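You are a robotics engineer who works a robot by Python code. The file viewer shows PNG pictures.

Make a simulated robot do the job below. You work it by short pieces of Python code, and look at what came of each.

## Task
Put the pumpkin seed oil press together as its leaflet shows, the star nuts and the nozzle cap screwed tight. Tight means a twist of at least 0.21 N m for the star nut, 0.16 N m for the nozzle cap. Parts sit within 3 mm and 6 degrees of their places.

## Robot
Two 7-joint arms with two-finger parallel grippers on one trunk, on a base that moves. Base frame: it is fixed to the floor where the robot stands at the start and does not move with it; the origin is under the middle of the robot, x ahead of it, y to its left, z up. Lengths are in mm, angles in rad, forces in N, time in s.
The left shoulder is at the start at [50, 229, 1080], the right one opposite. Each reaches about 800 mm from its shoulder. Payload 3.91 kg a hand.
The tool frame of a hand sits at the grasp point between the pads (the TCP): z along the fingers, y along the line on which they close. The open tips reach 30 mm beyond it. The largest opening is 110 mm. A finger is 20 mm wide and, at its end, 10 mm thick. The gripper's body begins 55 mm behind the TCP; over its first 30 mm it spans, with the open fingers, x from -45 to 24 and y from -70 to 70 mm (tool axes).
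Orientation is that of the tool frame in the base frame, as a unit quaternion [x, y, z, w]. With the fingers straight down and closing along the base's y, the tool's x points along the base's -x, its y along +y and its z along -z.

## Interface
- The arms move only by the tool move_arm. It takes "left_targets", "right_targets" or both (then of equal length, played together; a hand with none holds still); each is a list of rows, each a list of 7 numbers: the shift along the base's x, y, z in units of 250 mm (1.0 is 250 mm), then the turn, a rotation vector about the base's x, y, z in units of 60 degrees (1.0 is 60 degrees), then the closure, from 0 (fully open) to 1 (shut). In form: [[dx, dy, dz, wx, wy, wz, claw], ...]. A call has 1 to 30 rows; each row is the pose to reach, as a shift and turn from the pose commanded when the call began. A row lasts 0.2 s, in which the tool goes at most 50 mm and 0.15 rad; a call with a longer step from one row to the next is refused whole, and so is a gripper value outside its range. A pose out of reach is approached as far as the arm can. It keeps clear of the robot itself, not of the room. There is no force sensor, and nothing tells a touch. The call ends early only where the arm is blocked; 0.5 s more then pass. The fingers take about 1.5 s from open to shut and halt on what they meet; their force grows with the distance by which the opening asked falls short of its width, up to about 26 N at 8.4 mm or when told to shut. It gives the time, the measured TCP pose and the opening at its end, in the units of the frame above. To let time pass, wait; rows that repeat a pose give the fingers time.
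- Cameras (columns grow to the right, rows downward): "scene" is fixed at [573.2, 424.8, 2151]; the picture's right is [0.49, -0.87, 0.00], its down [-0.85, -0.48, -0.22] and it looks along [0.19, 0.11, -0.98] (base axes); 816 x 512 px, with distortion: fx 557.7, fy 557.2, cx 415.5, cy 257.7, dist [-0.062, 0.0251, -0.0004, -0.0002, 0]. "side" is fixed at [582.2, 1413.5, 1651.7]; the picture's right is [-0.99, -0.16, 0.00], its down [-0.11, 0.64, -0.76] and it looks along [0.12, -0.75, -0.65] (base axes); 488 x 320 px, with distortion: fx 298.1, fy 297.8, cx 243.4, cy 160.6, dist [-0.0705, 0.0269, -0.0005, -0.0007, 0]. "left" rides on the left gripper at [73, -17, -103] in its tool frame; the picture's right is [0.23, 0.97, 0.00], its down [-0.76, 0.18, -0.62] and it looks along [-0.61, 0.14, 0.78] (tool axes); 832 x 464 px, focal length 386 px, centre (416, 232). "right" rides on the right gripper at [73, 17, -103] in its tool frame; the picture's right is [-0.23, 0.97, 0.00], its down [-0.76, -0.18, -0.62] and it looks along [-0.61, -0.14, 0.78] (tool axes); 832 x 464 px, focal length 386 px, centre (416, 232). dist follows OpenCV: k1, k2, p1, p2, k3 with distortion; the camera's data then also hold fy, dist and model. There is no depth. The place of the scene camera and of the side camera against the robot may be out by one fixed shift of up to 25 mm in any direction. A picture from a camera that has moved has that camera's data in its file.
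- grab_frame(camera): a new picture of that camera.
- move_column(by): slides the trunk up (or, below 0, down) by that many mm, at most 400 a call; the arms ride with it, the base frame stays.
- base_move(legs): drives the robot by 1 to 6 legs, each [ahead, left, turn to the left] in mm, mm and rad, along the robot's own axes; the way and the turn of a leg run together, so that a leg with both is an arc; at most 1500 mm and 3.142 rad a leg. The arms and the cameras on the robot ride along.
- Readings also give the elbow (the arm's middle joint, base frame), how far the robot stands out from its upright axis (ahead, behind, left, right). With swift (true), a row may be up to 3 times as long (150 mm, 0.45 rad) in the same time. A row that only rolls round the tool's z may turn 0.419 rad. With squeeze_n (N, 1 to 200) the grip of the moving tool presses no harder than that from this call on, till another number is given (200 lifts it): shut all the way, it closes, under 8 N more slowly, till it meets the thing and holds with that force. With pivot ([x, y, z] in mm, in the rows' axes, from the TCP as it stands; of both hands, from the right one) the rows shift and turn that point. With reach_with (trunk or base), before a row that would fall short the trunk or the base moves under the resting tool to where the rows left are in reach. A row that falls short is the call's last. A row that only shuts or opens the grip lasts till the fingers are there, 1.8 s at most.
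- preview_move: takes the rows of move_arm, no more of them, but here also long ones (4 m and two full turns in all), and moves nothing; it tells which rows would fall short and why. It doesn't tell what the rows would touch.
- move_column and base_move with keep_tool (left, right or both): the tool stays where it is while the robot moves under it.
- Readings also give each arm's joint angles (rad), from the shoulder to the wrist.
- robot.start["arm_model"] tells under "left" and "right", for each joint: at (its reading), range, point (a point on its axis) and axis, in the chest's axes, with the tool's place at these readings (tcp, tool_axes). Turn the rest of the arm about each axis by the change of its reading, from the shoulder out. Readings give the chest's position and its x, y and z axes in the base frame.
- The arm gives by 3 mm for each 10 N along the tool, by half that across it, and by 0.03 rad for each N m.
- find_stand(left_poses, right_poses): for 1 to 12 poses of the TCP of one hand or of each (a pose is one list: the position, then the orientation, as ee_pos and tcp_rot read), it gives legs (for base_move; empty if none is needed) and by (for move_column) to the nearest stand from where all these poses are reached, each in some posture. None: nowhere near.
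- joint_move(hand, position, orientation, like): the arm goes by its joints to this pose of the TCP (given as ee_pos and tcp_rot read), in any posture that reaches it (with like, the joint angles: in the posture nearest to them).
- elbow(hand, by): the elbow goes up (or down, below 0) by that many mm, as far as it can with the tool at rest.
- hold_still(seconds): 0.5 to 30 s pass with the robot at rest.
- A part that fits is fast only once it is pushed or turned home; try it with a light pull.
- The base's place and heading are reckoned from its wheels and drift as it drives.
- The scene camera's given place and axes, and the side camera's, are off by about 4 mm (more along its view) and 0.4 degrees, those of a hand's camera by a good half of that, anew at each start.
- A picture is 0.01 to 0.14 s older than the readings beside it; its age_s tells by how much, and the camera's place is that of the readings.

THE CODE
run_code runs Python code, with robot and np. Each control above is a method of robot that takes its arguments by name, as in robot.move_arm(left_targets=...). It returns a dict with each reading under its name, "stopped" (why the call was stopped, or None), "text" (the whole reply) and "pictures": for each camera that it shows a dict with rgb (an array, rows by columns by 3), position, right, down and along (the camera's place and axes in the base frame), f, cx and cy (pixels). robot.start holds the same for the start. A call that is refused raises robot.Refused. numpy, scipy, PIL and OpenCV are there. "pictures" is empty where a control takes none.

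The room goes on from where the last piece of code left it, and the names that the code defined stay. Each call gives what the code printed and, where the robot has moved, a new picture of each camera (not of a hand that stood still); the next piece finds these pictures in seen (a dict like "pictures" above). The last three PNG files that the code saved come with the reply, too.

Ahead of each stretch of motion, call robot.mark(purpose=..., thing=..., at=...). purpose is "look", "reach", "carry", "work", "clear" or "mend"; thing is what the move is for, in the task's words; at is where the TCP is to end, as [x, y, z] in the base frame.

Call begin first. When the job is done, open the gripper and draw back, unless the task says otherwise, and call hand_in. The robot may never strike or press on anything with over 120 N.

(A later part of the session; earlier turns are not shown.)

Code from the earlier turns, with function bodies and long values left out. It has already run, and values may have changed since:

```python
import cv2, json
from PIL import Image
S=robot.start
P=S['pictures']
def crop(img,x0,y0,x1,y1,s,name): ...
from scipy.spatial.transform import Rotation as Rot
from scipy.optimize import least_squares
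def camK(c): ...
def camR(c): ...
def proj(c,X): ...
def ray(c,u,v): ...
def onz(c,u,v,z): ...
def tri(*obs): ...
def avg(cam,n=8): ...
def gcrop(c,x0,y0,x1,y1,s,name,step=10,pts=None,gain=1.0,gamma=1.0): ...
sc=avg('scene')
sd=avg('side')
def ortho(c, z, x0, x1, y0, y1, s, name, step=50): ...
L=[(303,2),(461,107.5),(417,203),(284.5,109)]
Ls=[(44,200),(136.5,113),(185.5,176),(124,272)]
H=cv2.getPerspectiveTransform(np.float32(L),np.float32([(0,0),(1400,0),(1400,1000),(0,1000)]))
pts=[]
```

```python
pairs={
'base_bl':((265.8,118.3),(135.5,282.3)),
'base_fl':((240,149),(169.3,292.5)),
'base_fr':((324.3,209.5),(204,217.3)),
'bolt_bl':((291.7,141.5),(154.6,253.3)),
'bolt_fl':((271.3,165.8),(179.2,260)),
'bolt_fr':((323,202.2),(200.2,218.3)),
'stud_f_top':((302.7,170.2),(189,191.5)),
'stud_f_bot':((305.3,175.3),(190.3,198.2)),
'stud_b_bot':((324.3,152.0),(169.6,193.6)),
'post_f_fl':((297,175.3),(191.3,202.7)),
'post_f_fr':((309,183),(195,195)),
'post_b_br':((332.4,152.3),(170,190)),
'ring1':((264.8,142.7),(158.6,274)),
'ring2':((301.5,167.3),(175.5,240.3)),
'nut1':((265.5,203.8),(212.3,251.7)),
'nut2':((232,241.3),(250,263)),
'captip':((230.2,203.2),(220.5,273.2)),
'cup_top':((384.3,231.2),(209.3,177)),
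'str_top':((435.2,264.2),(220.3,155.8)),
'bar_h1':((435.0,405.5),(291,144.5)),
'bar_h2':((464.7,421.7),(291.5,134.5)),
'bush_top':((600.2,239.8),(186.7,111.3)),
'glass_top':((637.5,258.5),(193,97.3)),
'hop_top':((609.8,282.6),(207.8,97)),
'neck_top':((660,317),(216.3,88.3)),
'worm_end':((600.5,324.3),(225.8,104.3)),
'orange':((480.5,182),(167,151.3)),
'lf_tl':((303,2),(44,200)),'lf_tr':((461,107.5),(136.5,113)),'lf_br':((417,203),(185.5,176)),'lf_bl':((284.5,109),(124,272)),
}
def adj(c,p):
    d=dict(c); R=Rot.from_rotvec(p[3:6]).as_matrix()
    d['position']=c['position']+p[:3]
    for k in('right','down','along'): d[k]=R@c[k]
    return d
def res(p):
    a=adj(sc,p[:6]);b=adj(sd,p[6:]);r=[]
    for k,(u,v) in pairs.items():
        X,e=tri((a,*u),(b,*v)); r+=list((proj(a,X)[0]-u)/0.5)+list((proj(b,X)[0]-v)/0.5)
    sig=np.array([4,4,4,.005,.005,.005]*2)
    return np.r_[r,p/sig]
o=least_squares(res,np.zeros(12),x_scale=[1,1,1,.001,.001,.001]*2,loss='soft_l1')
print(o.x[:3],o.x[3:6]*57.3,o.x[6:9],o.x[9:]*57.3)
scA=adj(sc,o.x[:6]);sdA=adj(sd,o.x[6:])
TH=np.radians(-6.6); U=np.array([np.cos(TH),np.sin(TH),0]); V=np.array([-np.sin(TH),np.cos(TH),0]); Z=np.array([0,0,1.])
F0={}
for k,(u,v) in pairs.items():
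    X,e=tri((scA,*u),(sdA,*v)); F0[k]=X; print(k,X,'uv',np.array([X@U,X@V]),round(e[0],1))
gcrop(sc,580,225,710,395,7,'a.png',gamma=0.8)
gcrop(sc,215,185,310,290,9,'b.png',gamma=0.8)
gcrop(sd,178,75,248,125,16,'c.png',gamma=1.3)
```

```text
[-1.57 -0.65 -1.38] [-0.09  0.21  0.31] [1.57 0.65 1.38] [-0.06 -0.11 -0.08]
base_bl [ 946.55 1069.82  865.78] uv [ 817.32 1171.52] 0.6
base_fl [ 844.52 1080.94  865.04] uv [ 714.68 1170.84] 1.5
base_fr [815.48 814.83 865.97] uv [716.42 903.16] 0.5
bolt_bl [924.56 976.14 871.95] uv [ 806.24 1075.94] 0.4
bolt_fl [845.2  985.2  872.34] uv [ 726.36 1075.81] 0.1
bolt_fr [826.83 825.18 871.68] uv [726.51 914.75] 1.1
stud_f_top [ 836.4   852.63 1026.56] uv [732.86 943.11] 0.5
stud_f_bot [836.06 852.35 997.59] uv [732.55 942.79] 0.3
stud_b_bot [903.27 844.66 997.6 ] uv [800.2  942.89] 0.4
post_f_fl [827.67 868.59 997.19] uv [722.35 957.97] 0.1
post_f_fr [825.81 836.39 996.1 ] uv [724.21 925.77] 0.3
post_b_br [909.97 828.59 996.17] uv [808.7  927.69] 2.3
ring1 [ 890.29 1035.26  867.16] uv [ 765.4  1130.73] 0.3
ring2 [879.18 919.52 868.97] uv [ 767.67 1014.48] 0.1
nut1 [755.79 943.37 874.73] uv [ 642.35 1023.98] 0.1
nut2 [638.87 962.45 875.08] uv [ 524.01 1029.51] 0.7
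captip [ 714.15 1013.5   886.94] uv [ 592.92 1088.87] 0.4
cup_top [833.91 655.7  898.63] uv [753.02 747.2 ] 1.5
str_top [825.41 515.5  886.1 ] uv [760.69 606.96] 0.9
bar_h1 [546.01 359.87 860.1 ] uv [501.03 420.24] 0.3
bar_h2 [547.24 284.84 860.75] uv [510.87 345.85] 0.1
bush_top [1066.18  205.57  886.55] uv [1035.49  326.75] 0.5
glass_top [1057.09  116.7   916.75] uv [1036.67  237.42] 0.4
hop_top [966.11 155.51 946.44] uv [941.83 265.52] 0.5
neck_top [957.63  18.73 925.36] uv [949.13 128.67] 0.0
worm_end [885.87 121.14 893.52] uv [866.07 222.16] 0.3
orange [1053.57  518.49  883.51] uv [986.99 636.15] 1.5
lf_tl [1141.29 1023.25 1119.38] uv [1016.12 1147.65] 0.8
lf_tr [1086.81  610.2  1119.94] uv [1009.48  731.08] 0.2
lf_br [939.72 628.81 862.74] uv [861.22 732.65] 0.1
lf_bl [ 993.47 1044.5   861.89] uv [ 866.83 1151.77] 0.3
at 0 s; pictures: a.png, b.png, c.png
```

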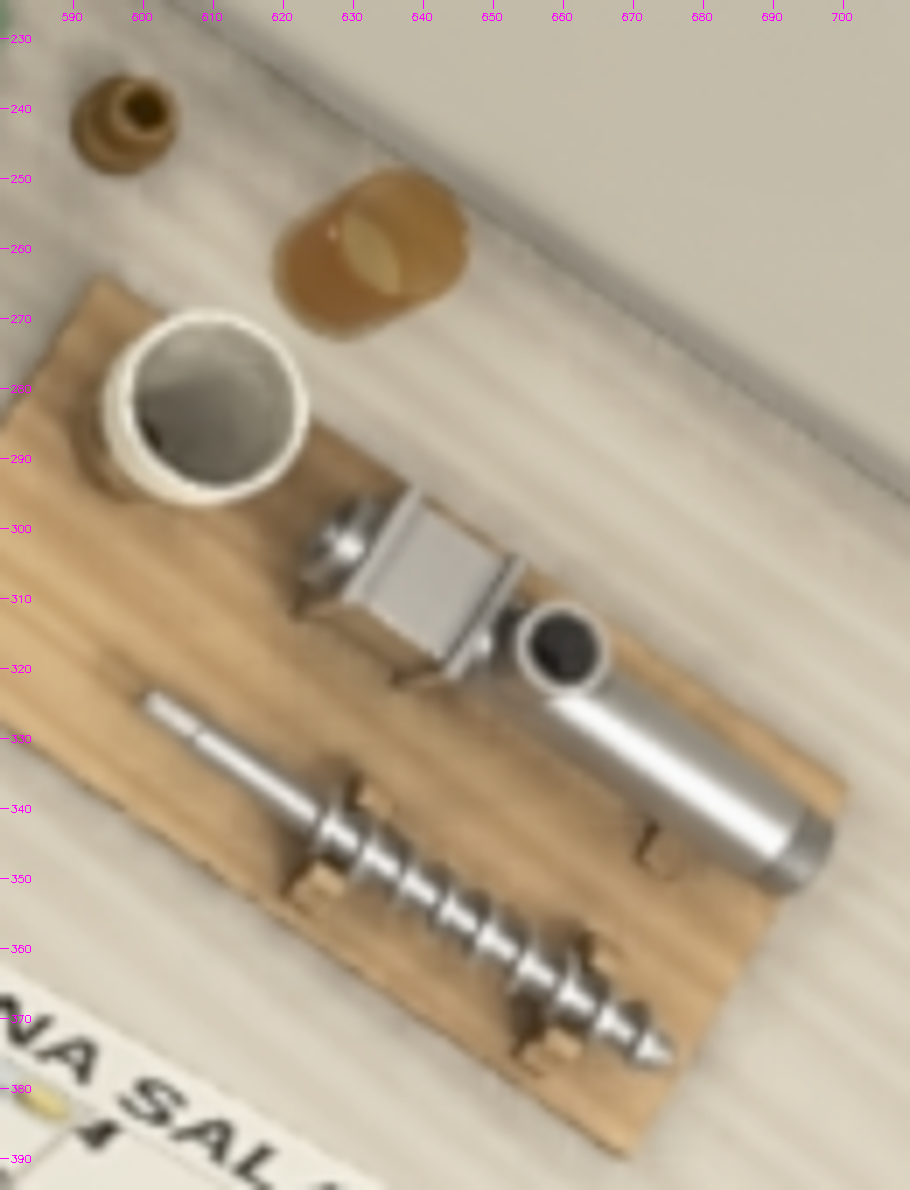

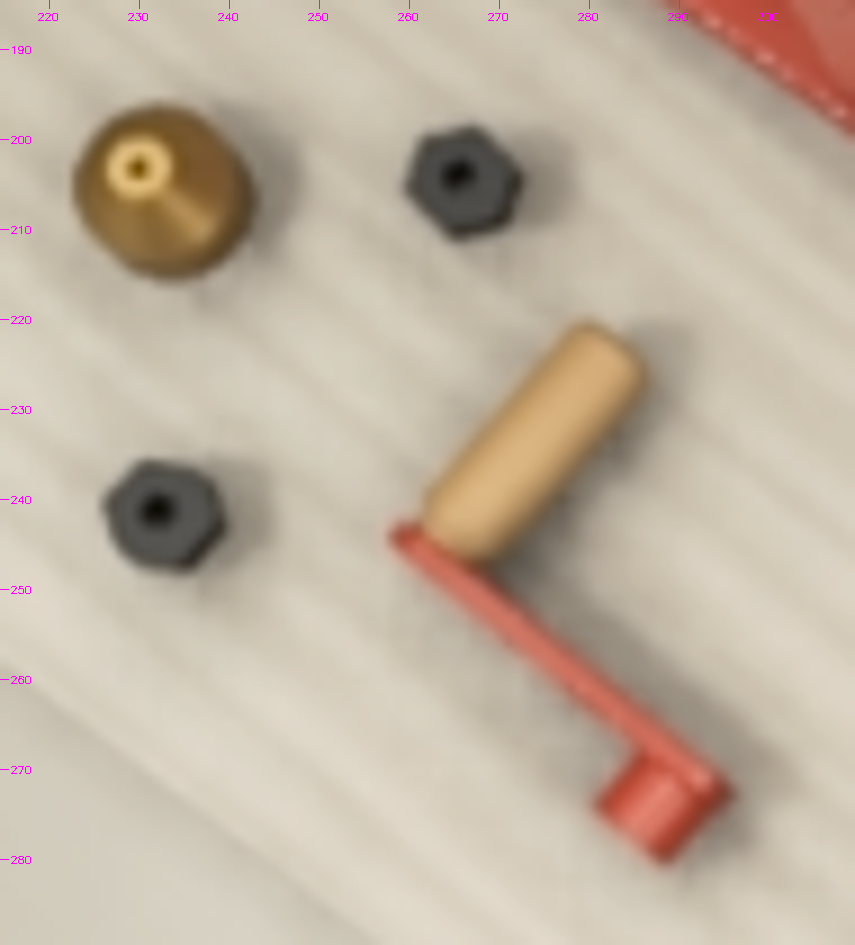

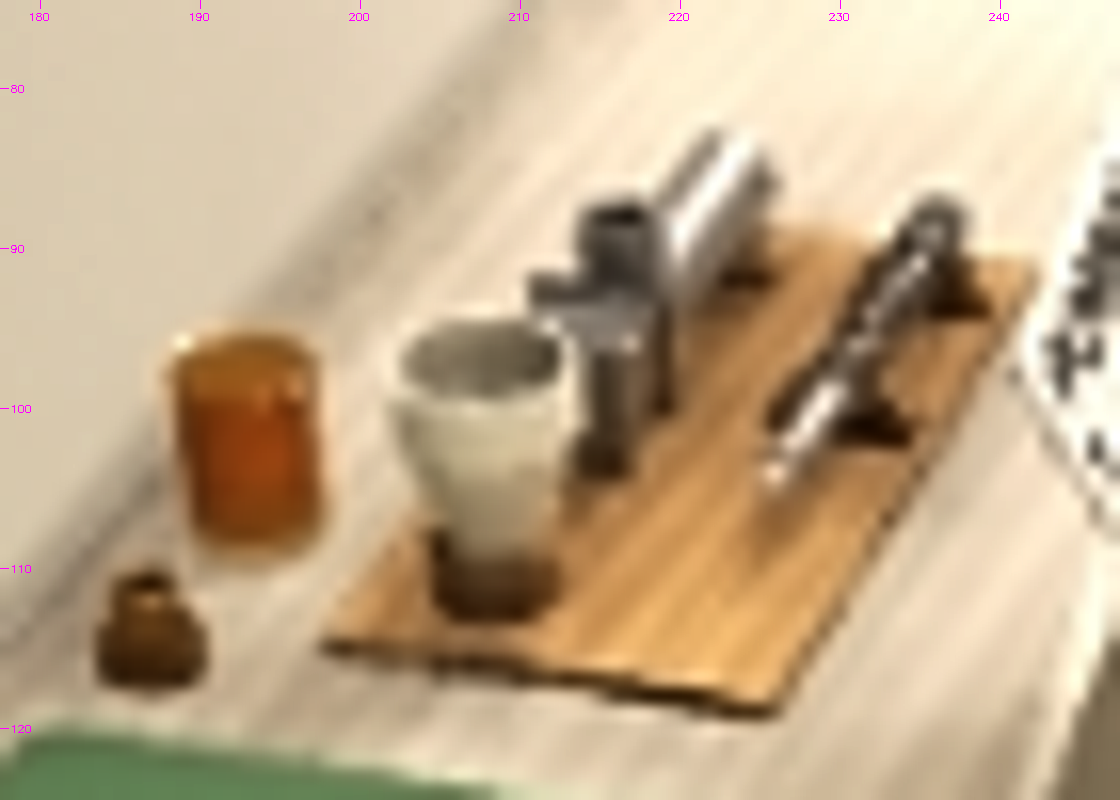

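```python
cl=avg('left',4); cr=avg('right',4)
gcrop(cl,440,170,580,250,8,'a.png')
gcrop(sc,420,390,480,440,14,'b.png')
# banana slices: top centres
ban={'b1':((610,469),(519,200),(117,188)),'b2':((593,493.5),(525,151),(179,150)),'b3':((634.5,485),(468,207),(50,167)),'b4':((617,508),(470,160),(112,137))}
for k,(s,r,l) in ban.items():
    X,e=tri((cr,*r),(cl,*l)); print(k,X,e[0], 'scene at same z',onz(scA,*s,X[2]), tri((scA,*s),(cr,*r),(cl,*l)))
gcrop(cl,0,70,230,250,5,'c.png')
```

```text
b1 [549.45 -65.41 932.9 ] 5.371828083160962 scene at same z [612.16 -19.5  932.9 ] (array([594.2 , -63.69, 883.39]), [np.float64(31.597208449438085), np.float64(7.570381690038654), np.float64(36.29527412529416)])
b2 [538.36 -43.2  865.04] 2.1838248225019647 scene at same z [549.94 -33.84 865.04] (array([546.49, -42.65, 853.36]), [np.float64(5.438573395725875), np.float64(2.114592110823336), np.float64(7.1659771487147195)])
b3 [ 542.73 -115.99  933.41] 7.963648862829888 scene at same z [608.14 -78.64 933.41] (array([ 587.47, -122.53,  884.37]), [np.float64(31.264932256425112), np.float64(7.201318068542475), np.float64(36.37864901659439)])
b4 [ 536.3  -103.87  866.19] 0.9272374837820484 scene at same z [548.27 -93.2  866.19] (array([ 544.44, -104.23,  854.3 ]), [np.float64(6.7996660104581625), np.float64(0.9802622294919879), np.float64(7.370848529087868)])
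at 0 s; pictures: a.png, b.png, c.png
```

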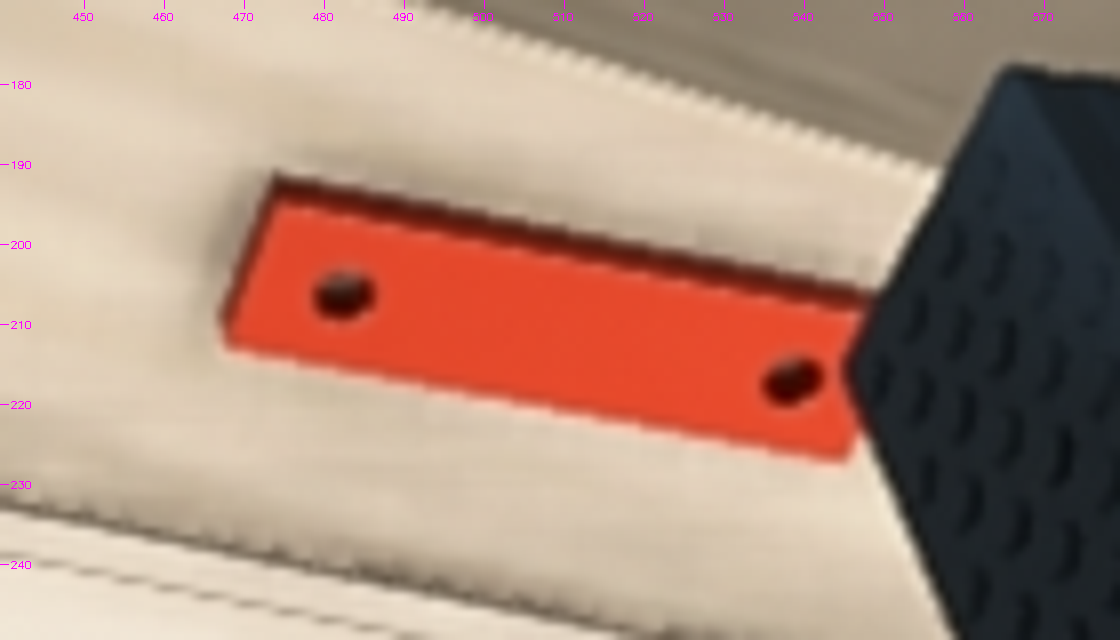

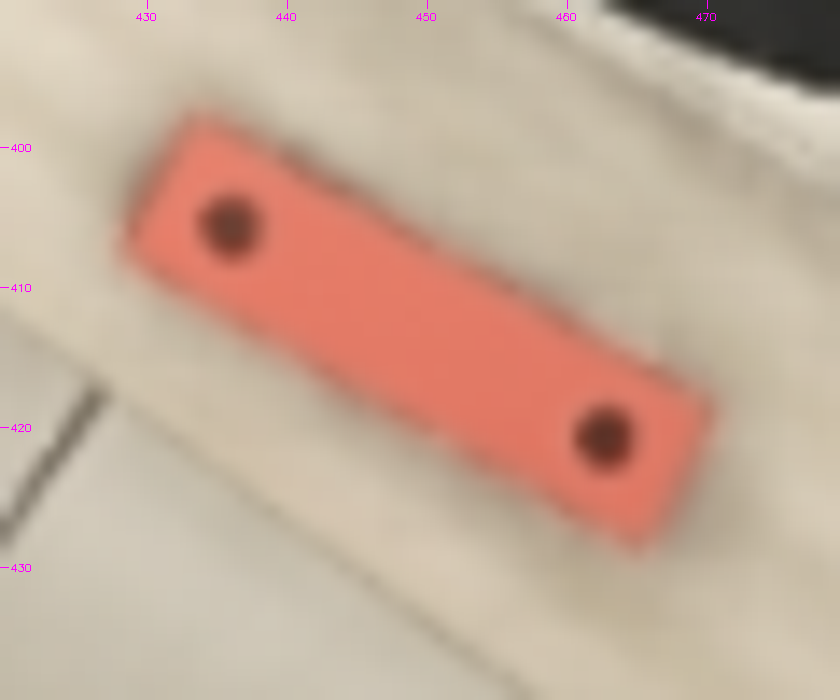

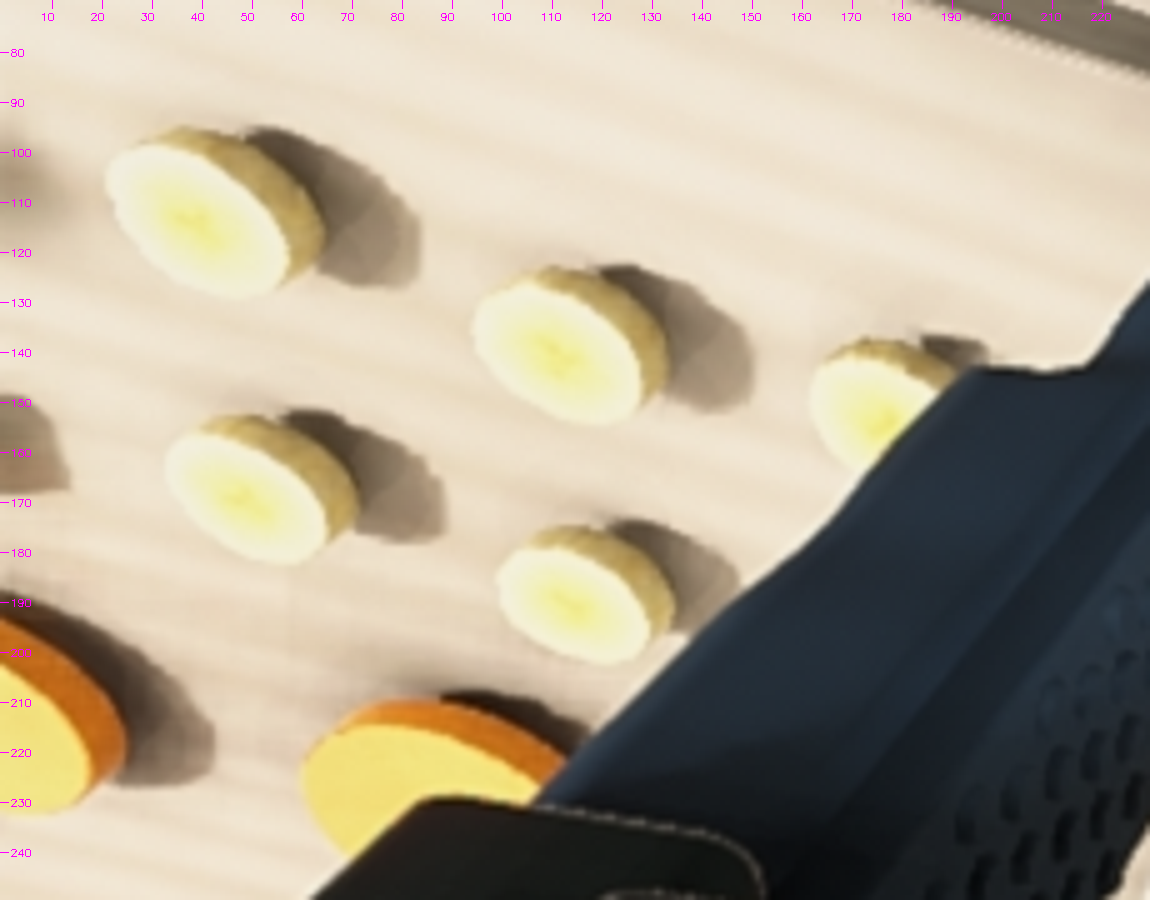

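```python
ban={'b2':((593,493.5),(524.5,152.5),(177,153.5)),'b3':((634.5,485),(468,208),(114.3,190.5)),'b4':((617,508),(470,161.5),(111.3,140)),'b5':((656,503),(418,209),(49,169))}
for k,(s,r,l) in ban.items():
    X,e=tri((cr,*r),(cl,*l)); print(k,X,round(e[0],1), 'scene at z=864',onz(scA,*s,864))
for s,l in [((436,405.7),(482.5,206.3)),((462.7,420.7),(538.6,217))][::1]:
    pass
for s,l in [((436,405.7),(538.6,217)),((462.7,420.7),(482.5,206.3))]:
    print(onz(scA,*s,861),[onz(cl,*l,z) for z in (850,855,861)])
AM=S['arm_model']
def fk(hand,q,pts=False):
    m=AM[hand]; R=np.eye(3); t=np.zeros(3); P=[];A=[]
    for i in range(7):
        a=np.array(m['axis'][i],float);a/=np.linalg.norm(a); p=np.array(m['point'][i],float)
        P.append(R@p+t);A.append(R@a)
        Ri=Rot.from_rotvec(a*(q[i]-m['at'][i])).as_matrix()
        t=t+R@(p-Ri@p); R=R@Ri
    T=np.array(m['tool_axes'],float).T
    out=(R@np.array(m['tcp'])+t, R@T)
    return out+(np.array(P),np.array(A)) if pts else out
for h in('left','right'):
    p,R,Pp,A=fk(h,AM[h]['at'],True); print(h,p,R); print(Pp)
    print(np.linalg.norm(Pp[3]-Pp[1]),np.linalg.norm(Pp[5]-Pp[3]))
    print(fk(h,np.zeros(7),True))
# counter edges
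for p in [(176,226),(340,352),(513,482)]: 
    X=onz(scA,*p,853); print('front',X,X@U,X@V)
for p in [(600,228),(700,291),(815,367)]: 
    X=onz(scA,*p,853); print('back',X,X@U,X@V)
for p in [(168,220),(288,76)]: 
    X=onz(scA,*p,853); print('left',X,X@U,X@V)
for a,b in [((456,291),(241,97)),((654,406),(258,55.5)),((415,361),(276,156))]: X=tri((scA,*a),(sdA,*b))[0]; print('salad',X,X@U,X@V)
```

```text
b2 [539.91 -44.12 867.6 ] 1.1 scene at z=864 [549.93 -34.21 864.  ]
b3 [ 600.31 -115.54  867.88] 0.4 scene at z=864 [ 610.23 -107.33  864.  ]
b4 [ 538.11 -104.11  867.66] 0.3 scene at z=864 [548.23 -94.08 864.  ]
b5 [ 588.59 -175.59  866.54] 0.5 scene at z=864 [ 599.02 -165.6   864.  ]
[546.46 357.75 861.  ] [array([540.59, 349.7 , 850.  ]), array([537.45, 346.94, 855.  ]), array([533.67, 343.64, 861.  ])]
[547.11 289.81 861.  ] [array([541.1 , 280.16, 850.  ]), array([537.95, 278.35, 855.  ]), array([534.17, 276.18, 861.  ])]
left [382.9 164.1  34.3] [[-1. -0.  0.]
 [-0.  1. -0.]
 [-0. -0. -1.]]
[[ 50.  164.6   0. ]
 [ 50.  229.    0. ]
 [117.2 288.8  23.7]
 [283.3 413.7  89.2]
 [326.2 339.9 137.4]
 [382.7 164.1 224.3]
 [382.7 164.1 169.3]]
310.64387970793825 300.7200192870438
(array([  50.04,  229.13, -800.05]), array([[-1., -0.,  0.],
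       [-0.,  1.,  0.],
       [-0.,  0., -1.]]), array([[  50.  ,  164.6 ,    0.  ],
       [  50.  ,  229.  ,    0.  ],
       [  49.97,  229.04,  -93.02],
       [  69.97,  229.12, -310.  ],
       [  49.97,  229.04, -405.97],
       [  49.96,  229.02, -610.05],
       [  50.  ,  229.08, -665.05]]), array([[ 0., -1.,  0.],
       [ 1.,  0., -0.],
       [ 0., -0.,  1.],
       [ 0., -1., -0.],
       [ 0., -0.,  1.],
       [-0., -1., -0.],
       [-0., -0.,  1.]]))
right [ 394.6 -132.7   72.5] [[-1.  0. -0.]
 [ 0.  1.  0.]
 [ 0.  0. -1.]]
[[  50.  -164.6    0. ]
 [  50.  -229.     0. ]
 [ 120.  -279.2   35.2]
 [ 290.3 -379.9  126.4]
 [ 334.3 -307.3  175.6]
 [ 394.7 -132.9  262.5]
 [ 394.7 -132.9  207.5]]
310.6313892703054 300.7184231137161
(array([  49.94, -228.97, -800.04]), array([[-1., -0.,  0.],
       [-0.,  1., -0.],
       [-0., -0., -1.]]), array([[  50.  , -164.6 ,    0.  ],
       [  50.  , -229.  ,    0.  ],
       [  49.98, -229.01,  -93.05],
       [  69.96, -229.  , -309.99],
       [  49.94, -229.03, -406.04],
       [  49.93, -229.06, -610.04],
       [  49.98, -229.02, -665.04]]), array([[ 0., -1.,  0.],
       [-1.,  0.,  0.],
       [-0., -0., -1.],
       [-0., -1.,  0.],
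       [-0., -0., -1.],
       [ 0., -1., -0.],
       [ 0., -0., -1.]]))
front [ 603.44 1113.8   853.  ] 471.4257851331204 1175.7753678465451
front [542.63 608.1  853.  ] 469.13818942785707 666.4396650976909
front [485.49 128.64 853.  ] 467.4837747517834 183.58675033038608
back [1106.44  212.9   853.  ] 1074.6355786722659 338.6613555582764
back [1084.84  -64.77  853.  ] 1085.094200260556 60.34959665277701
back [1053.81 -378.62  853.  ] 1090.3429845734274 -254.99141307995154
left [ 606.21 1140.    853.  ] 471.1594939370585 1202.1237741701573
left [1079.68 1091.75  853.  ] 947.0421726340679 1208.6056145487055
salad [ 752.69  439.89 1116.87] 697.1467422710048 523.4869117914944
salad [ 742.21   24.64 1117.73] 734.4574336344912 109.78169394348544
salad [607.42 447.74 858.95] 551.9326550582981 514.5886156358362
at 0 s; pictures: none, as the robot has not moved
```

```python
SH=np.array([-10.2,-10,2.5])
scB=dict(scA); scB['position']=scA['position']+SH
sdB=dict(sdA); sdB['position']=sdA['position']+SH
CF=np.stack([U,V,Z],1)   # counter frame -> base
def W(u,v,z): return CF@np.array([u,v,z],float)
def C(X): return np.array(X,float)@CF
for k in F0: print(k,C(F0[k]+SH))
print('leg',C(onz(cl,665,122,0)),C(onz(cl,695,132,0)),C(onz(cr,357,12,0)))
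def Rdown(xang,tilt=0):
    # tool z down, tool x at angle xang (deg, counter frame, 0=+u, 90=+v); tilt (deg) swings tool z away from the camera side
    a=np.radians(xang); x=np.cos(a)*U+np.sin(a)*V; z=-Z; y=np.cross(z,x)
    return np.stack([x,y,z],1)@Rot.from_euler('y',-tilt,degrees=True).as_matrix()
def pose(p,R): return list(map(float,p))+list(map(float,Rot.from_matrix(R).as_quat()))
print(robot.find_stand(right_poses=[pose(W(1028,226,925),Rdown(180))]))
print(robot.find_stand(left_poses=[pose(W(940,118,915),Rdown(90))]))
r=robot.preview_move(left_targets=[[0.5,0,0,0,0,0,0],[0.8,0,-0.3,0,0,1,0]]); print(r)
```

```text
base_bl [ 808.33 1160.42  868.28]
base_fl [ 705.7  1159.74  867.54]
base_fr [707.44 892.05 868.47]
bolt_bl [ 797.25 1064.83  874.45]
bolt_fl [ 717.38 1064.71  874.84]
bolt_fr [717.53 903.64 874.18]
stud_f_top [ 723.88  932.01 1029.06]
stud_f_bot [ 723.57  931.69 1000.09]
stud_b_bot [ 791.21  931.78 1000.1 ]
post_f_fl [713.37 946.86 999.69]
post_f_fr [715.23 914.66 998.6 ]
post_b_br [799.72 916.58 998.67]
ring1 [ 756.42 1119.62  869.66]
ring2 [ 758.69 1003.37  871.47]
nut1 [ 633.37 1012.88  877.23]
nut2 [ 515.03 1018.4   877.58]
captip [ 583.94 1077.76  889.44]
cup_top [744.03 736.1  901.13]
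str_top [751.71 595.85 888.6 ]
bar_h1 [492.05 409.13 862.6 ]
bar_h2 [501.89 334.75 863.25]
bush_top [1026.51  315.65  889.05]
glass_top [1027.69  226.32  919.25]
hop_top [932.85 254.41 948.94]
neck_top [940.14 117.57 927.86]
worm_end [857.09 211.05 896.02]
orange [978.01 625.04 886.01]
lf_tl [1007.14 1136.54 1121.88]
lf_tr [1000.49  719.97 1122.44]
lf_br [852.24 721.54 865.24]
lf_bl [ 857.85 1140.66  864.39]
leg [ 494.34 1123.79    0.  ] [ 488.51 1243.12    0.  ] [ 507.74 -266.72    0.  ]
{'stopped': None, 'text': 'legs: [[300.0, 225.0, 0.0], [0.0, 0.0, 1.571]]\nby: -100.0', 'legs': [[300.0, 225.0, 0.0], [0.0, 0.0, 1.571]], 'by': -100.0, 'pictures': {}}
{'stopped': None, 'text': 'legs: [[225.0, -75.0, 0.0], [0.0, 0.0, -1.047]]\nby: 0.0', 'legs': [[225.0, -75.0, 0.0], [0.0, 0.0, -1.047]], 'by': 0.0, 'pictures': {}}
{'stopped': None, 'text': 'every row is in reach', 'every row is in reach': '', 'pictures': {}}
at 0 s; pictures: scene, side
```

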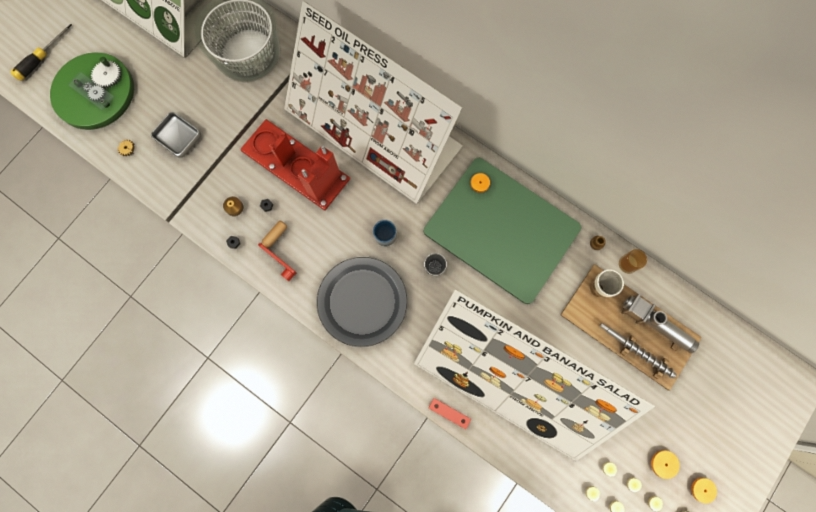

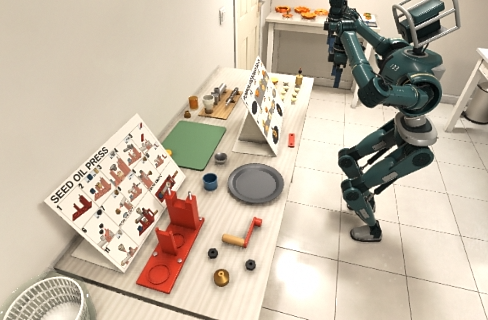

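```python
def orthoC(c,z,u0,u1,v0,v1,s,name,step=20,gamma=1.0,lines=None):
    vs=v1-(np.arange(int((v1-v0)*s))+.5)/s; us=u1-(np.arange(int((u1-u0)*s))+.5)/s
    VV,UU=np.meshgrid(vs,us)
    X=np.stack([UU.ravel(),VV.ravel(),np.full(UU.size,z)],1)@CF.T
    uv=proj(c,X); back=((X-c['position'])@c['along'])<1; uv[back]=-10
    uv=uv.reshape(*UU.shape,2).astype(np.float32)
    im=cv2.remap(c['rgb'],uv[...,0],uv[...,1],cv2.INTER_CUBIC)
    if gamma!=1: im=(255*(im/255.)**gamma).astype(np.uint8)
    if step:
        for v in range(int(np.ceil(v0/step)*step),int(v1),step):
            X=int((v1-v)*s); cv2.line(im,(X,0),(X,10),(255,0,255),1); cv2.putText(im,str(v),(X-12,22),0,0.35,(255,0,255),1)
            for u in range(int(np.ceil(u0/step)*step),int(u1),step): cv2.circle(im,(X,int((u1-u)*s)),1,(0,255,255),-1)
        for u in range(int(np.ceil(u0/step)*step),int(u1),step):
            Y=int((u1-u)*s); cv2.line(im,(0,Y),(10,Y),(255,0,255),1); cv2.putText(im,str(u),(12,Y+4),0,0.35,(255,0,255),1)
    if name: Image.fromarray(im).save(name)
    return im
orthoC(scB,856,780,1130,-60,380,3,'a.png')
orthoC(scB,898,780,1130,-60,380,3,'b.png')
gcrop(sd,310,0,375,95,10,'c.png',gamma=0.6)
```

```text
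at 0 s; pictures: a.png, b.png, c.png
```

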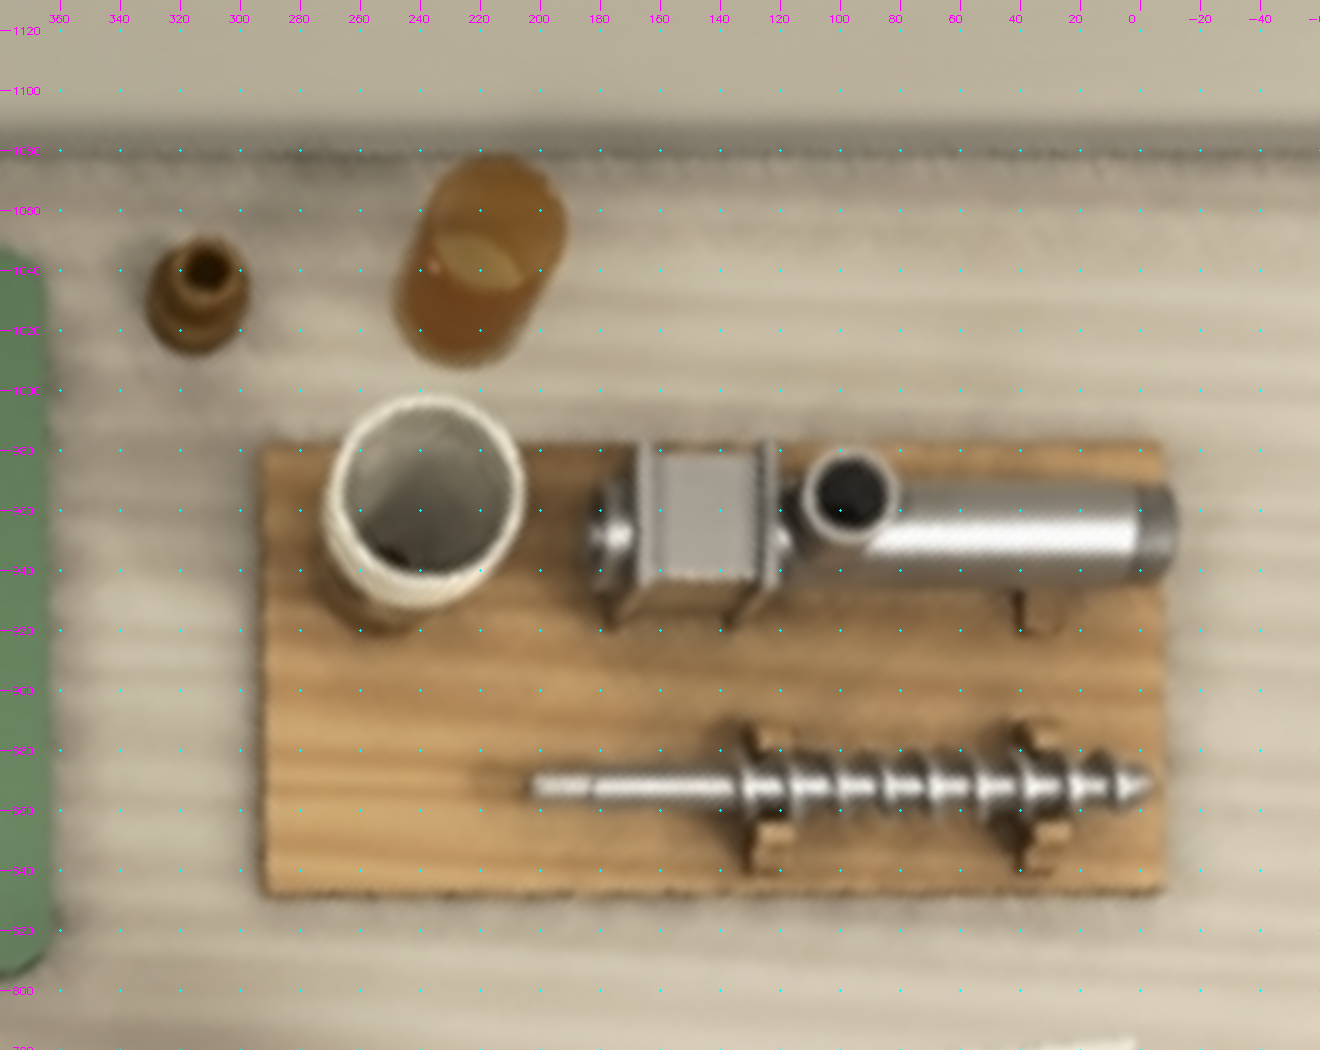

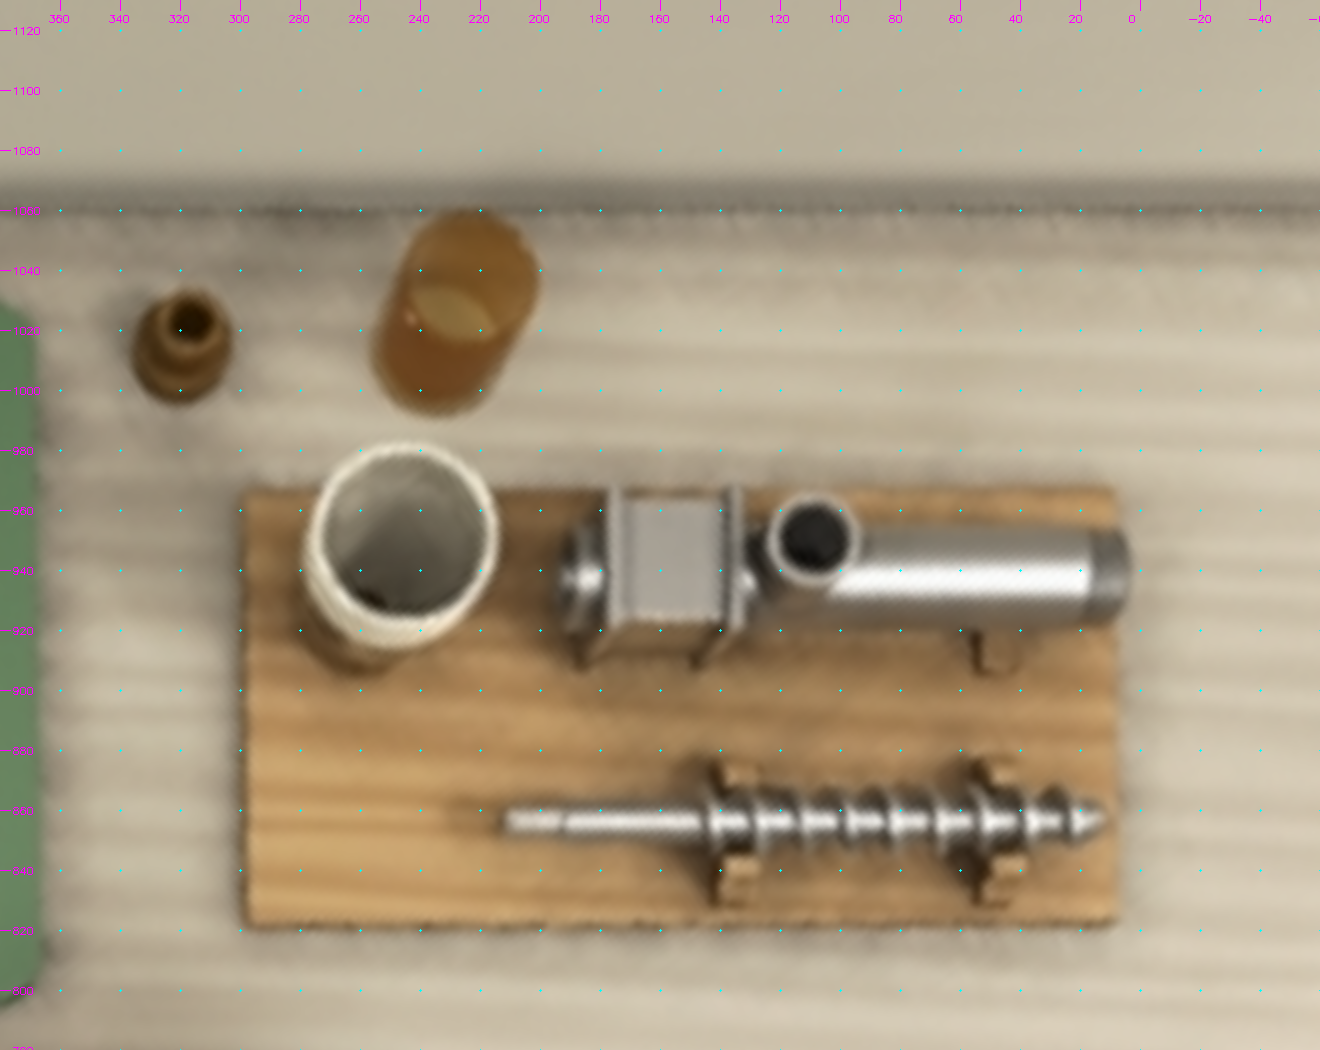

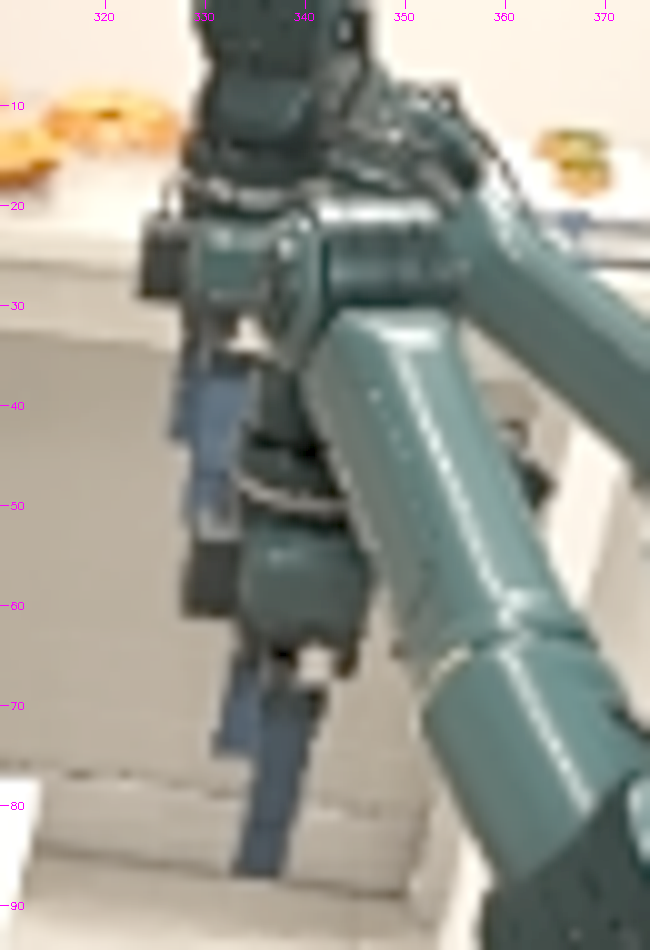

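```python
ST=dict(S)
def upd(r):
    for k,v in r.items():
        if k not in('pictures','text','stopped'): ST[k]=v
    if r.get('stopped'): print('STOPPED:',r['stopped'])
    return r
def cur(h): return np.array(ST[h+'_ee_pos'],float), Rot.from_quat(ST[h+'_tcp_rot']).as_matrix()
def show(hs=('left','right')):
    for h in hs:
        p,R=cur(h); Rc=CF.T@R
        print(h,'uvz',C(p),'x',np.round(Rc[:,0],3).tolist(),'z',np.round(Rc[:,2],3).tolist(),'w',ST[h+'_width'],'q',ST[h+'_joint angles'],'elb',C(ST[h+'_elbow']))
    b=ST['robot x, y, heading']; print('base',C([b[0],b[1],0])[:2],round(np.degrees(b[2]-TH),2),'chest z',ST['chest position'][2],'out',ST['stands out'],'t',ST['time_s'])
def Rz(a): return Rot.from_euler('z',a).as_matrix()
def chest_of(u,v,hd,z): return W(u,v,z),Rz(TH+np.radians(hd))
def chest_now(): return np.array(ST['chest position'],float),np.array(ST['chest axes'],float).T
def ik(h,p,R,q0,ch,it=60):
    cp,cR=ch; pt=cR.T@(p-cp); Rt=cR.T@R; q=np.array(q0,float); rg=np.array(AM[h]['range'])
    for i in range(it):
        a,B,Pp,A=fk(h,q,True)
        e=np.r_[(pt-a)/300,Rot.from_matrix(Rt@B.T).as_rotvec()]
        if np.linalg.norm(e)<1e-4: break
        J=np.vstack([np.cross(A,a-Pp).T/300,A.T]); w=np.ones(7)
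        for _ in range(3):
            Jw=J*w; dq=w*(Jw.T@np.linalg.solve(Jw@Jw.T+1e-3*np.eye(6),e))
            bad=((q+dq<rg[:,0])|(q+dq>rg[:,1]))&(w>0)
            if not bad.any(): break
            w[bad]=0
        q=np.clip(q+dq*min(1,0.3/max(1e-9,np.abs(dq).max())),rg[:,0],rg[:,1])
    a,B,Pp,A=fk(h,q,True)
    return q,np.linalg.norm(pt-a),np.linalg.norm(Rot.from_matrix(Rt@B.T).as_rotvec()),Pp@cR.T+cp
def path(p0,R0,g0,wps,vmax=42,wmax=0.135,blend=True):
    """wps: list of (p,R,grip[,vmax]); gives per-row poses, eased at the ends"""
    out=[]; p,R,g=p0,R0,g0
    for i,w in enumerate(wps):
        p1=p if w[0] is None else np.array(w[0],float); R1=R if w[1] is None else w[1]; g1=g if w[2] is None else w[2]
        vm=w[3] if len(w)>3 else vmax
        rv=Rot.from_matrix(R1@R.T).as_rotvec()
        n=int(max(1,np.ceil(np.linalg.norm(p1-p)/vm),np.ceil(np.linalg.norm(rv)/wmax)))
        for k in range(1,n+1):
            t=k/n; out.append((p+(p1-p)*t,Rot.from_rotvec(rv*t).as_matrix()@R,g+(g1-g)*t))
        p,R,g=p1,R1,g1
    return out
def rows_of(p0,R0,ps):
    rows=[]; prev=np.zeros(3)
    for p,R,g in ps:
        rv=Rot.from_matrix(R@R0.T).as_rotvec(); a=np.linalg.norm(rv)
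        if a>1e-6:
            c=[rv,rv*(a-2*np.pi)/a,rv*(a+2*np.pi)/a]; rv=min(c,key=lambda x:np.linalg.norm(x-prev))
        prev=rv
        rows.append([float(x) for x in np.r_[(p-p0)/250,rv/(np.pi/3),np.clip(g,0,1)]])
    return rows
GR={'left':0.,'right':0.}
def gw(w): return 1-w/110.
def go(left=None,right=None,preview=False,**kw):
    P={};B={}
    for h,w in(('left',left),('right',right)):
        if w is not None:
            B[h]=cur(h); P[h]=path(*B[h],GR[h],w)
    n=max(len(v) for v in P.values())
    for h in P: P[h]+= [P[h][-1]]*(n-len(P[h]))
    if preview:
        idx=np.unique(np.linspace(0,n-1,min(n,30)).round().astype(int))
        return robot.preview_move(**{h+'_targets':rows_of(*B[h],[P[h][i] for i in idx]) for h in P})['text']
    for s in range(0,n,30):
        r=upd(robot.move_arm(**{h+'_targets':rows_of(*B[h],P[h][s:s+30]) for h in P},**kw))
        for h in P: e=P[h][min(s+30,n)-1]; B[h]=(e[0],e[1]); GR[h]=e[2]
        if r.get('stopped'): break
    return r
def sim(h,q0,ch,wps,start=None,every=4):
    cp,cR=ch; a,B=fk(h,q0); p0,R0=cR@a+cp,cR@B
    q=np.array(q0); ps=path(p0,R0,0,wps)
    for i,(p,R,g) in enumerate(ps):
        q,ep,er,Pp=ik(h,p,R,q,ch)
        if i%every==0 or i==len(ps)-1: print(i,C(p).round(),q,round(ep,1),round(er,3),'elb',C(Pp[3]).round(),'wr',C(Pp[5]).round(),'salad',round(salad_clear(Pp,p)))
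    return q
SAL=[W(688,512,1120),W(725,99,1120)]
def salad_clear(Pp,p):
    t=np.linspace(0,1,15)[:,None]
    A=np.vstack([Pp[1]+(Pp[3]-Pp[1])*t,Pp[3]+(Pp[5]-Pp[3])*t,Pp[5]+(p-Pp[5])*t])
    s=np.linspace(0,1,30)[:,None]; E=SAL[0]+(SAL[1]-SAL[0])*s
    Bo=W(543,503,860)+(W(580,88,860)-W(543,503,860))*s
    E=np.vstack([E+(Bo-E)*k for k in(0,.15,.3,.5,.75,1)])
    return np.linalg.norm(A[:,None]-E[None],axis=2).min()
chA=chest_of(260,-50,-30,1275)
q=sim('left',AM['left']['at'],chA,[(W(800,60,1200),Rdown(120),0),(W(940,100,1020),Rdown(90),0),(W(940,114,902),None,0)])
print('reverse yaw at press')
chP=chest_of(260,1000,0,1275)
q2=sim('left',q,chP,[(W(700,1150,1200),Rdown(180),0),(W(757,975,1100),Rdown(270),0),(W(757,975,992),None,0)])
```

```text
0 [ 695.  -73. 1291.] [ 1.86  0.8  -1.25  1.86 -1.19  2.01 -2.05] 0.0 0.0 elb [ 711.  196. 1347.] wr [ 695.  -73. 1481.] salad 222
4 [ 779.   33. 1218.] [ 1.67  1.16 -1.25  1.87 -1.41  1.95 -2.83] 0.0 0.0 elb [ 677.  293. 1295.] wr [ 779.   33. 1408.] salad 130
8 [ 870.   80. 1110.] [ 1.24  1.11 -0.97  1.97 -1.69  1.94 -2.83] 109.0 0.334 elb [ 680.  285. 1236.] wr [ 768.   13. 1332.] salad 119
12 [940. 105. 981.] [ 1.24  1.11 -0.97  1.99 -1.71  1.94 -2.83] 241.3 0.583 elb [ 680.  285. 1236.] wr [ 761.   12. 1332.] salad 119
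14 [940. 114. 902.] [ 1.24  1.11 -0.97  1.97 -1.7   1.94 -2.83] 300.5 0.595 elb [ 680.  285. 1236.] wr [ 767.   13. 1332.] salad 119
reverse yaw at press
0 [ 681. 1292. 1154.] [ 1.27  1.01 -0.97  1.96 -1.68  1.99 -2.65] 0.0 0.0 elb [ 485. 1482. 1233.] wr [ 675. 1276. 1344.] salad 780
4 [ 700. 1150. 1200.] [ 1.51  0.62 -1.12  1.78 -1.53  1.99 -1.98] 0.0 0.0 elb [ 573. 1394. 1268.] wr [ 700. 1150. 1390.] salad 643
8 [ 719. 1092. 1167.] [ 1.48  0.45 -1.19  1.67 -1.62  1.92 -1.42] 0.0 0.0 elb [ 597. 1347. 1256.] wr [ 719. 1092. 1357.] salad 582
12 [ 738. 1033. 1133.] [ 1.45  0.27 -1.25  1.5  -1.72  1.85 -0.91] 0.0 0.0 elb [ 612. 1294. 1243.] wr [ 738. 1033. 1323.] salad 524
16 [ 757.  975. 1100.] [ 1.41  0.08 -1.28  1.27 -1.81  1.78 -0.43] 0.0 0.0 elb [ 617. 1235. 1231.] wr [ 757.  975. 1290.] salad 468
19 [757. 975. 992.] [ 1.25  0.08 -1.39  1.22 -1.93  1.6  -0.47] 0.0 0.0 elb [ 606. 1235. 1180.] wr [ 757.  975. 1182.] salad 468
at 0 s; pictures: none, as the robot has not moved
```

```python
def tcam(h,c=None,st=None):
    c=c or P[h]; st=st or S
    p=np.array(st[h+'_ee_pos']);R=Rot.from_quat(st[h+'_tcp_rot']).as_matrix()
    d=dict(c); d['position']=R.T@(c['position']-p)
    for k in('right','down','along'): d[k]=R.T@c[k]
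    return d
for h,c in(('left',cl),('right',cr)):
    t=tcam(h); print(h,t['position'],[np.round(t[k],4).tolist() for k in('right','down','along')])
    pts=[(x,y,z) for x in(-10,10) for y in(-65,-55,55,65) for z in(30,)]+[(x,y,z) for x in(-10,10) for y in(-55,55) for z in(0,-20)]
    uv=proj(t,pts); print(np.c_[pts,uv])
    a=gcrop(c,170,90,330,260,4,'a.png',pts=uv,gamma=0.55); b=gcrop(c,520,90,680,260,4,'a.png',pts=uv,gamma=0.55)
    Image.fromarray(np.hstack([a,b])).save(h+'.png')
```

```text
left [  72.59  -17.3  -102.43] [[0.2273, 0.9738, 0.0017], [-0.763, 0.1792, -0.621], [-0.6051, 0.1399, 0.7839]]
[[-10.   -65.    30.   245.5  159.17]
 [-10.   -55.    30.   272.41 164.52]
 [-10.    55.    30.   538.07 217.27]
 [-10.    65.    30.   559.76 221.58]
 [ 10.   -65.    30.   243.22 109.03]
 [ 10.   -55.    30.   272.53 115.36]
 [ 10.    55.    30.   559.36 177.3 ]
 [ 10.    65.    30.   582.57 182.32]
 [-10.   -55.     0.   245.24 209.33]
 [-10.   -55.   -20.   220.62 249.92]
 [-10.    55.     0.   558.37 266.01]
 [-10.    55.   -20.   576.17 308.71]
 [ 10.   -55.     0.   242.47 154.74]
 [ 10.   -55.   -20.   214.35 191.58]
 [ 10.    55.     0.   585.48 223.31]
 [ 10.    55.   -20.   608.96 264.66]]
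right [  73.07   15.95 -103.37] [[-0.2291, 0.9733, 0.0006], [-0.7617, -0.1789, -0.6227], [-0.606, -0.1433, 0.7824]]
[[-10.   -65.    30.   277.56 219.72]
 [-10.   -55.    30.   299.14 215.43]
 [-10.    55.    30.   563.84 162.76]
 [-10.    65.    30.   590.71 157.42]
 [ 10.   -65.    30.   255.21 180.64]
 [ 10.   -55.    30.   278.29 175.64]
 [ 10.    55.    30.   564.01 113.73]
 [ 10.    65.    30.   593.28 107.39]
 [-10.   -55.     0.   279.68 263.66]
 [-10.   -55.   -20.   262.67 305.81]
 [-10.    55.     0.   591.4  207.19]
 [-10.    55.   -20.   616.31 247.35]
 [ 10.   -55.     0.   253.22 221.16]
 [ 10.   -55.   -20.   230.75 261.95]
 [ 10.    55.     0.   594.55 152.77]
 [ 10.    55.   -20.   623.05 189.19]]
at 0 s; pictures: left.png, a.png, right.png
```

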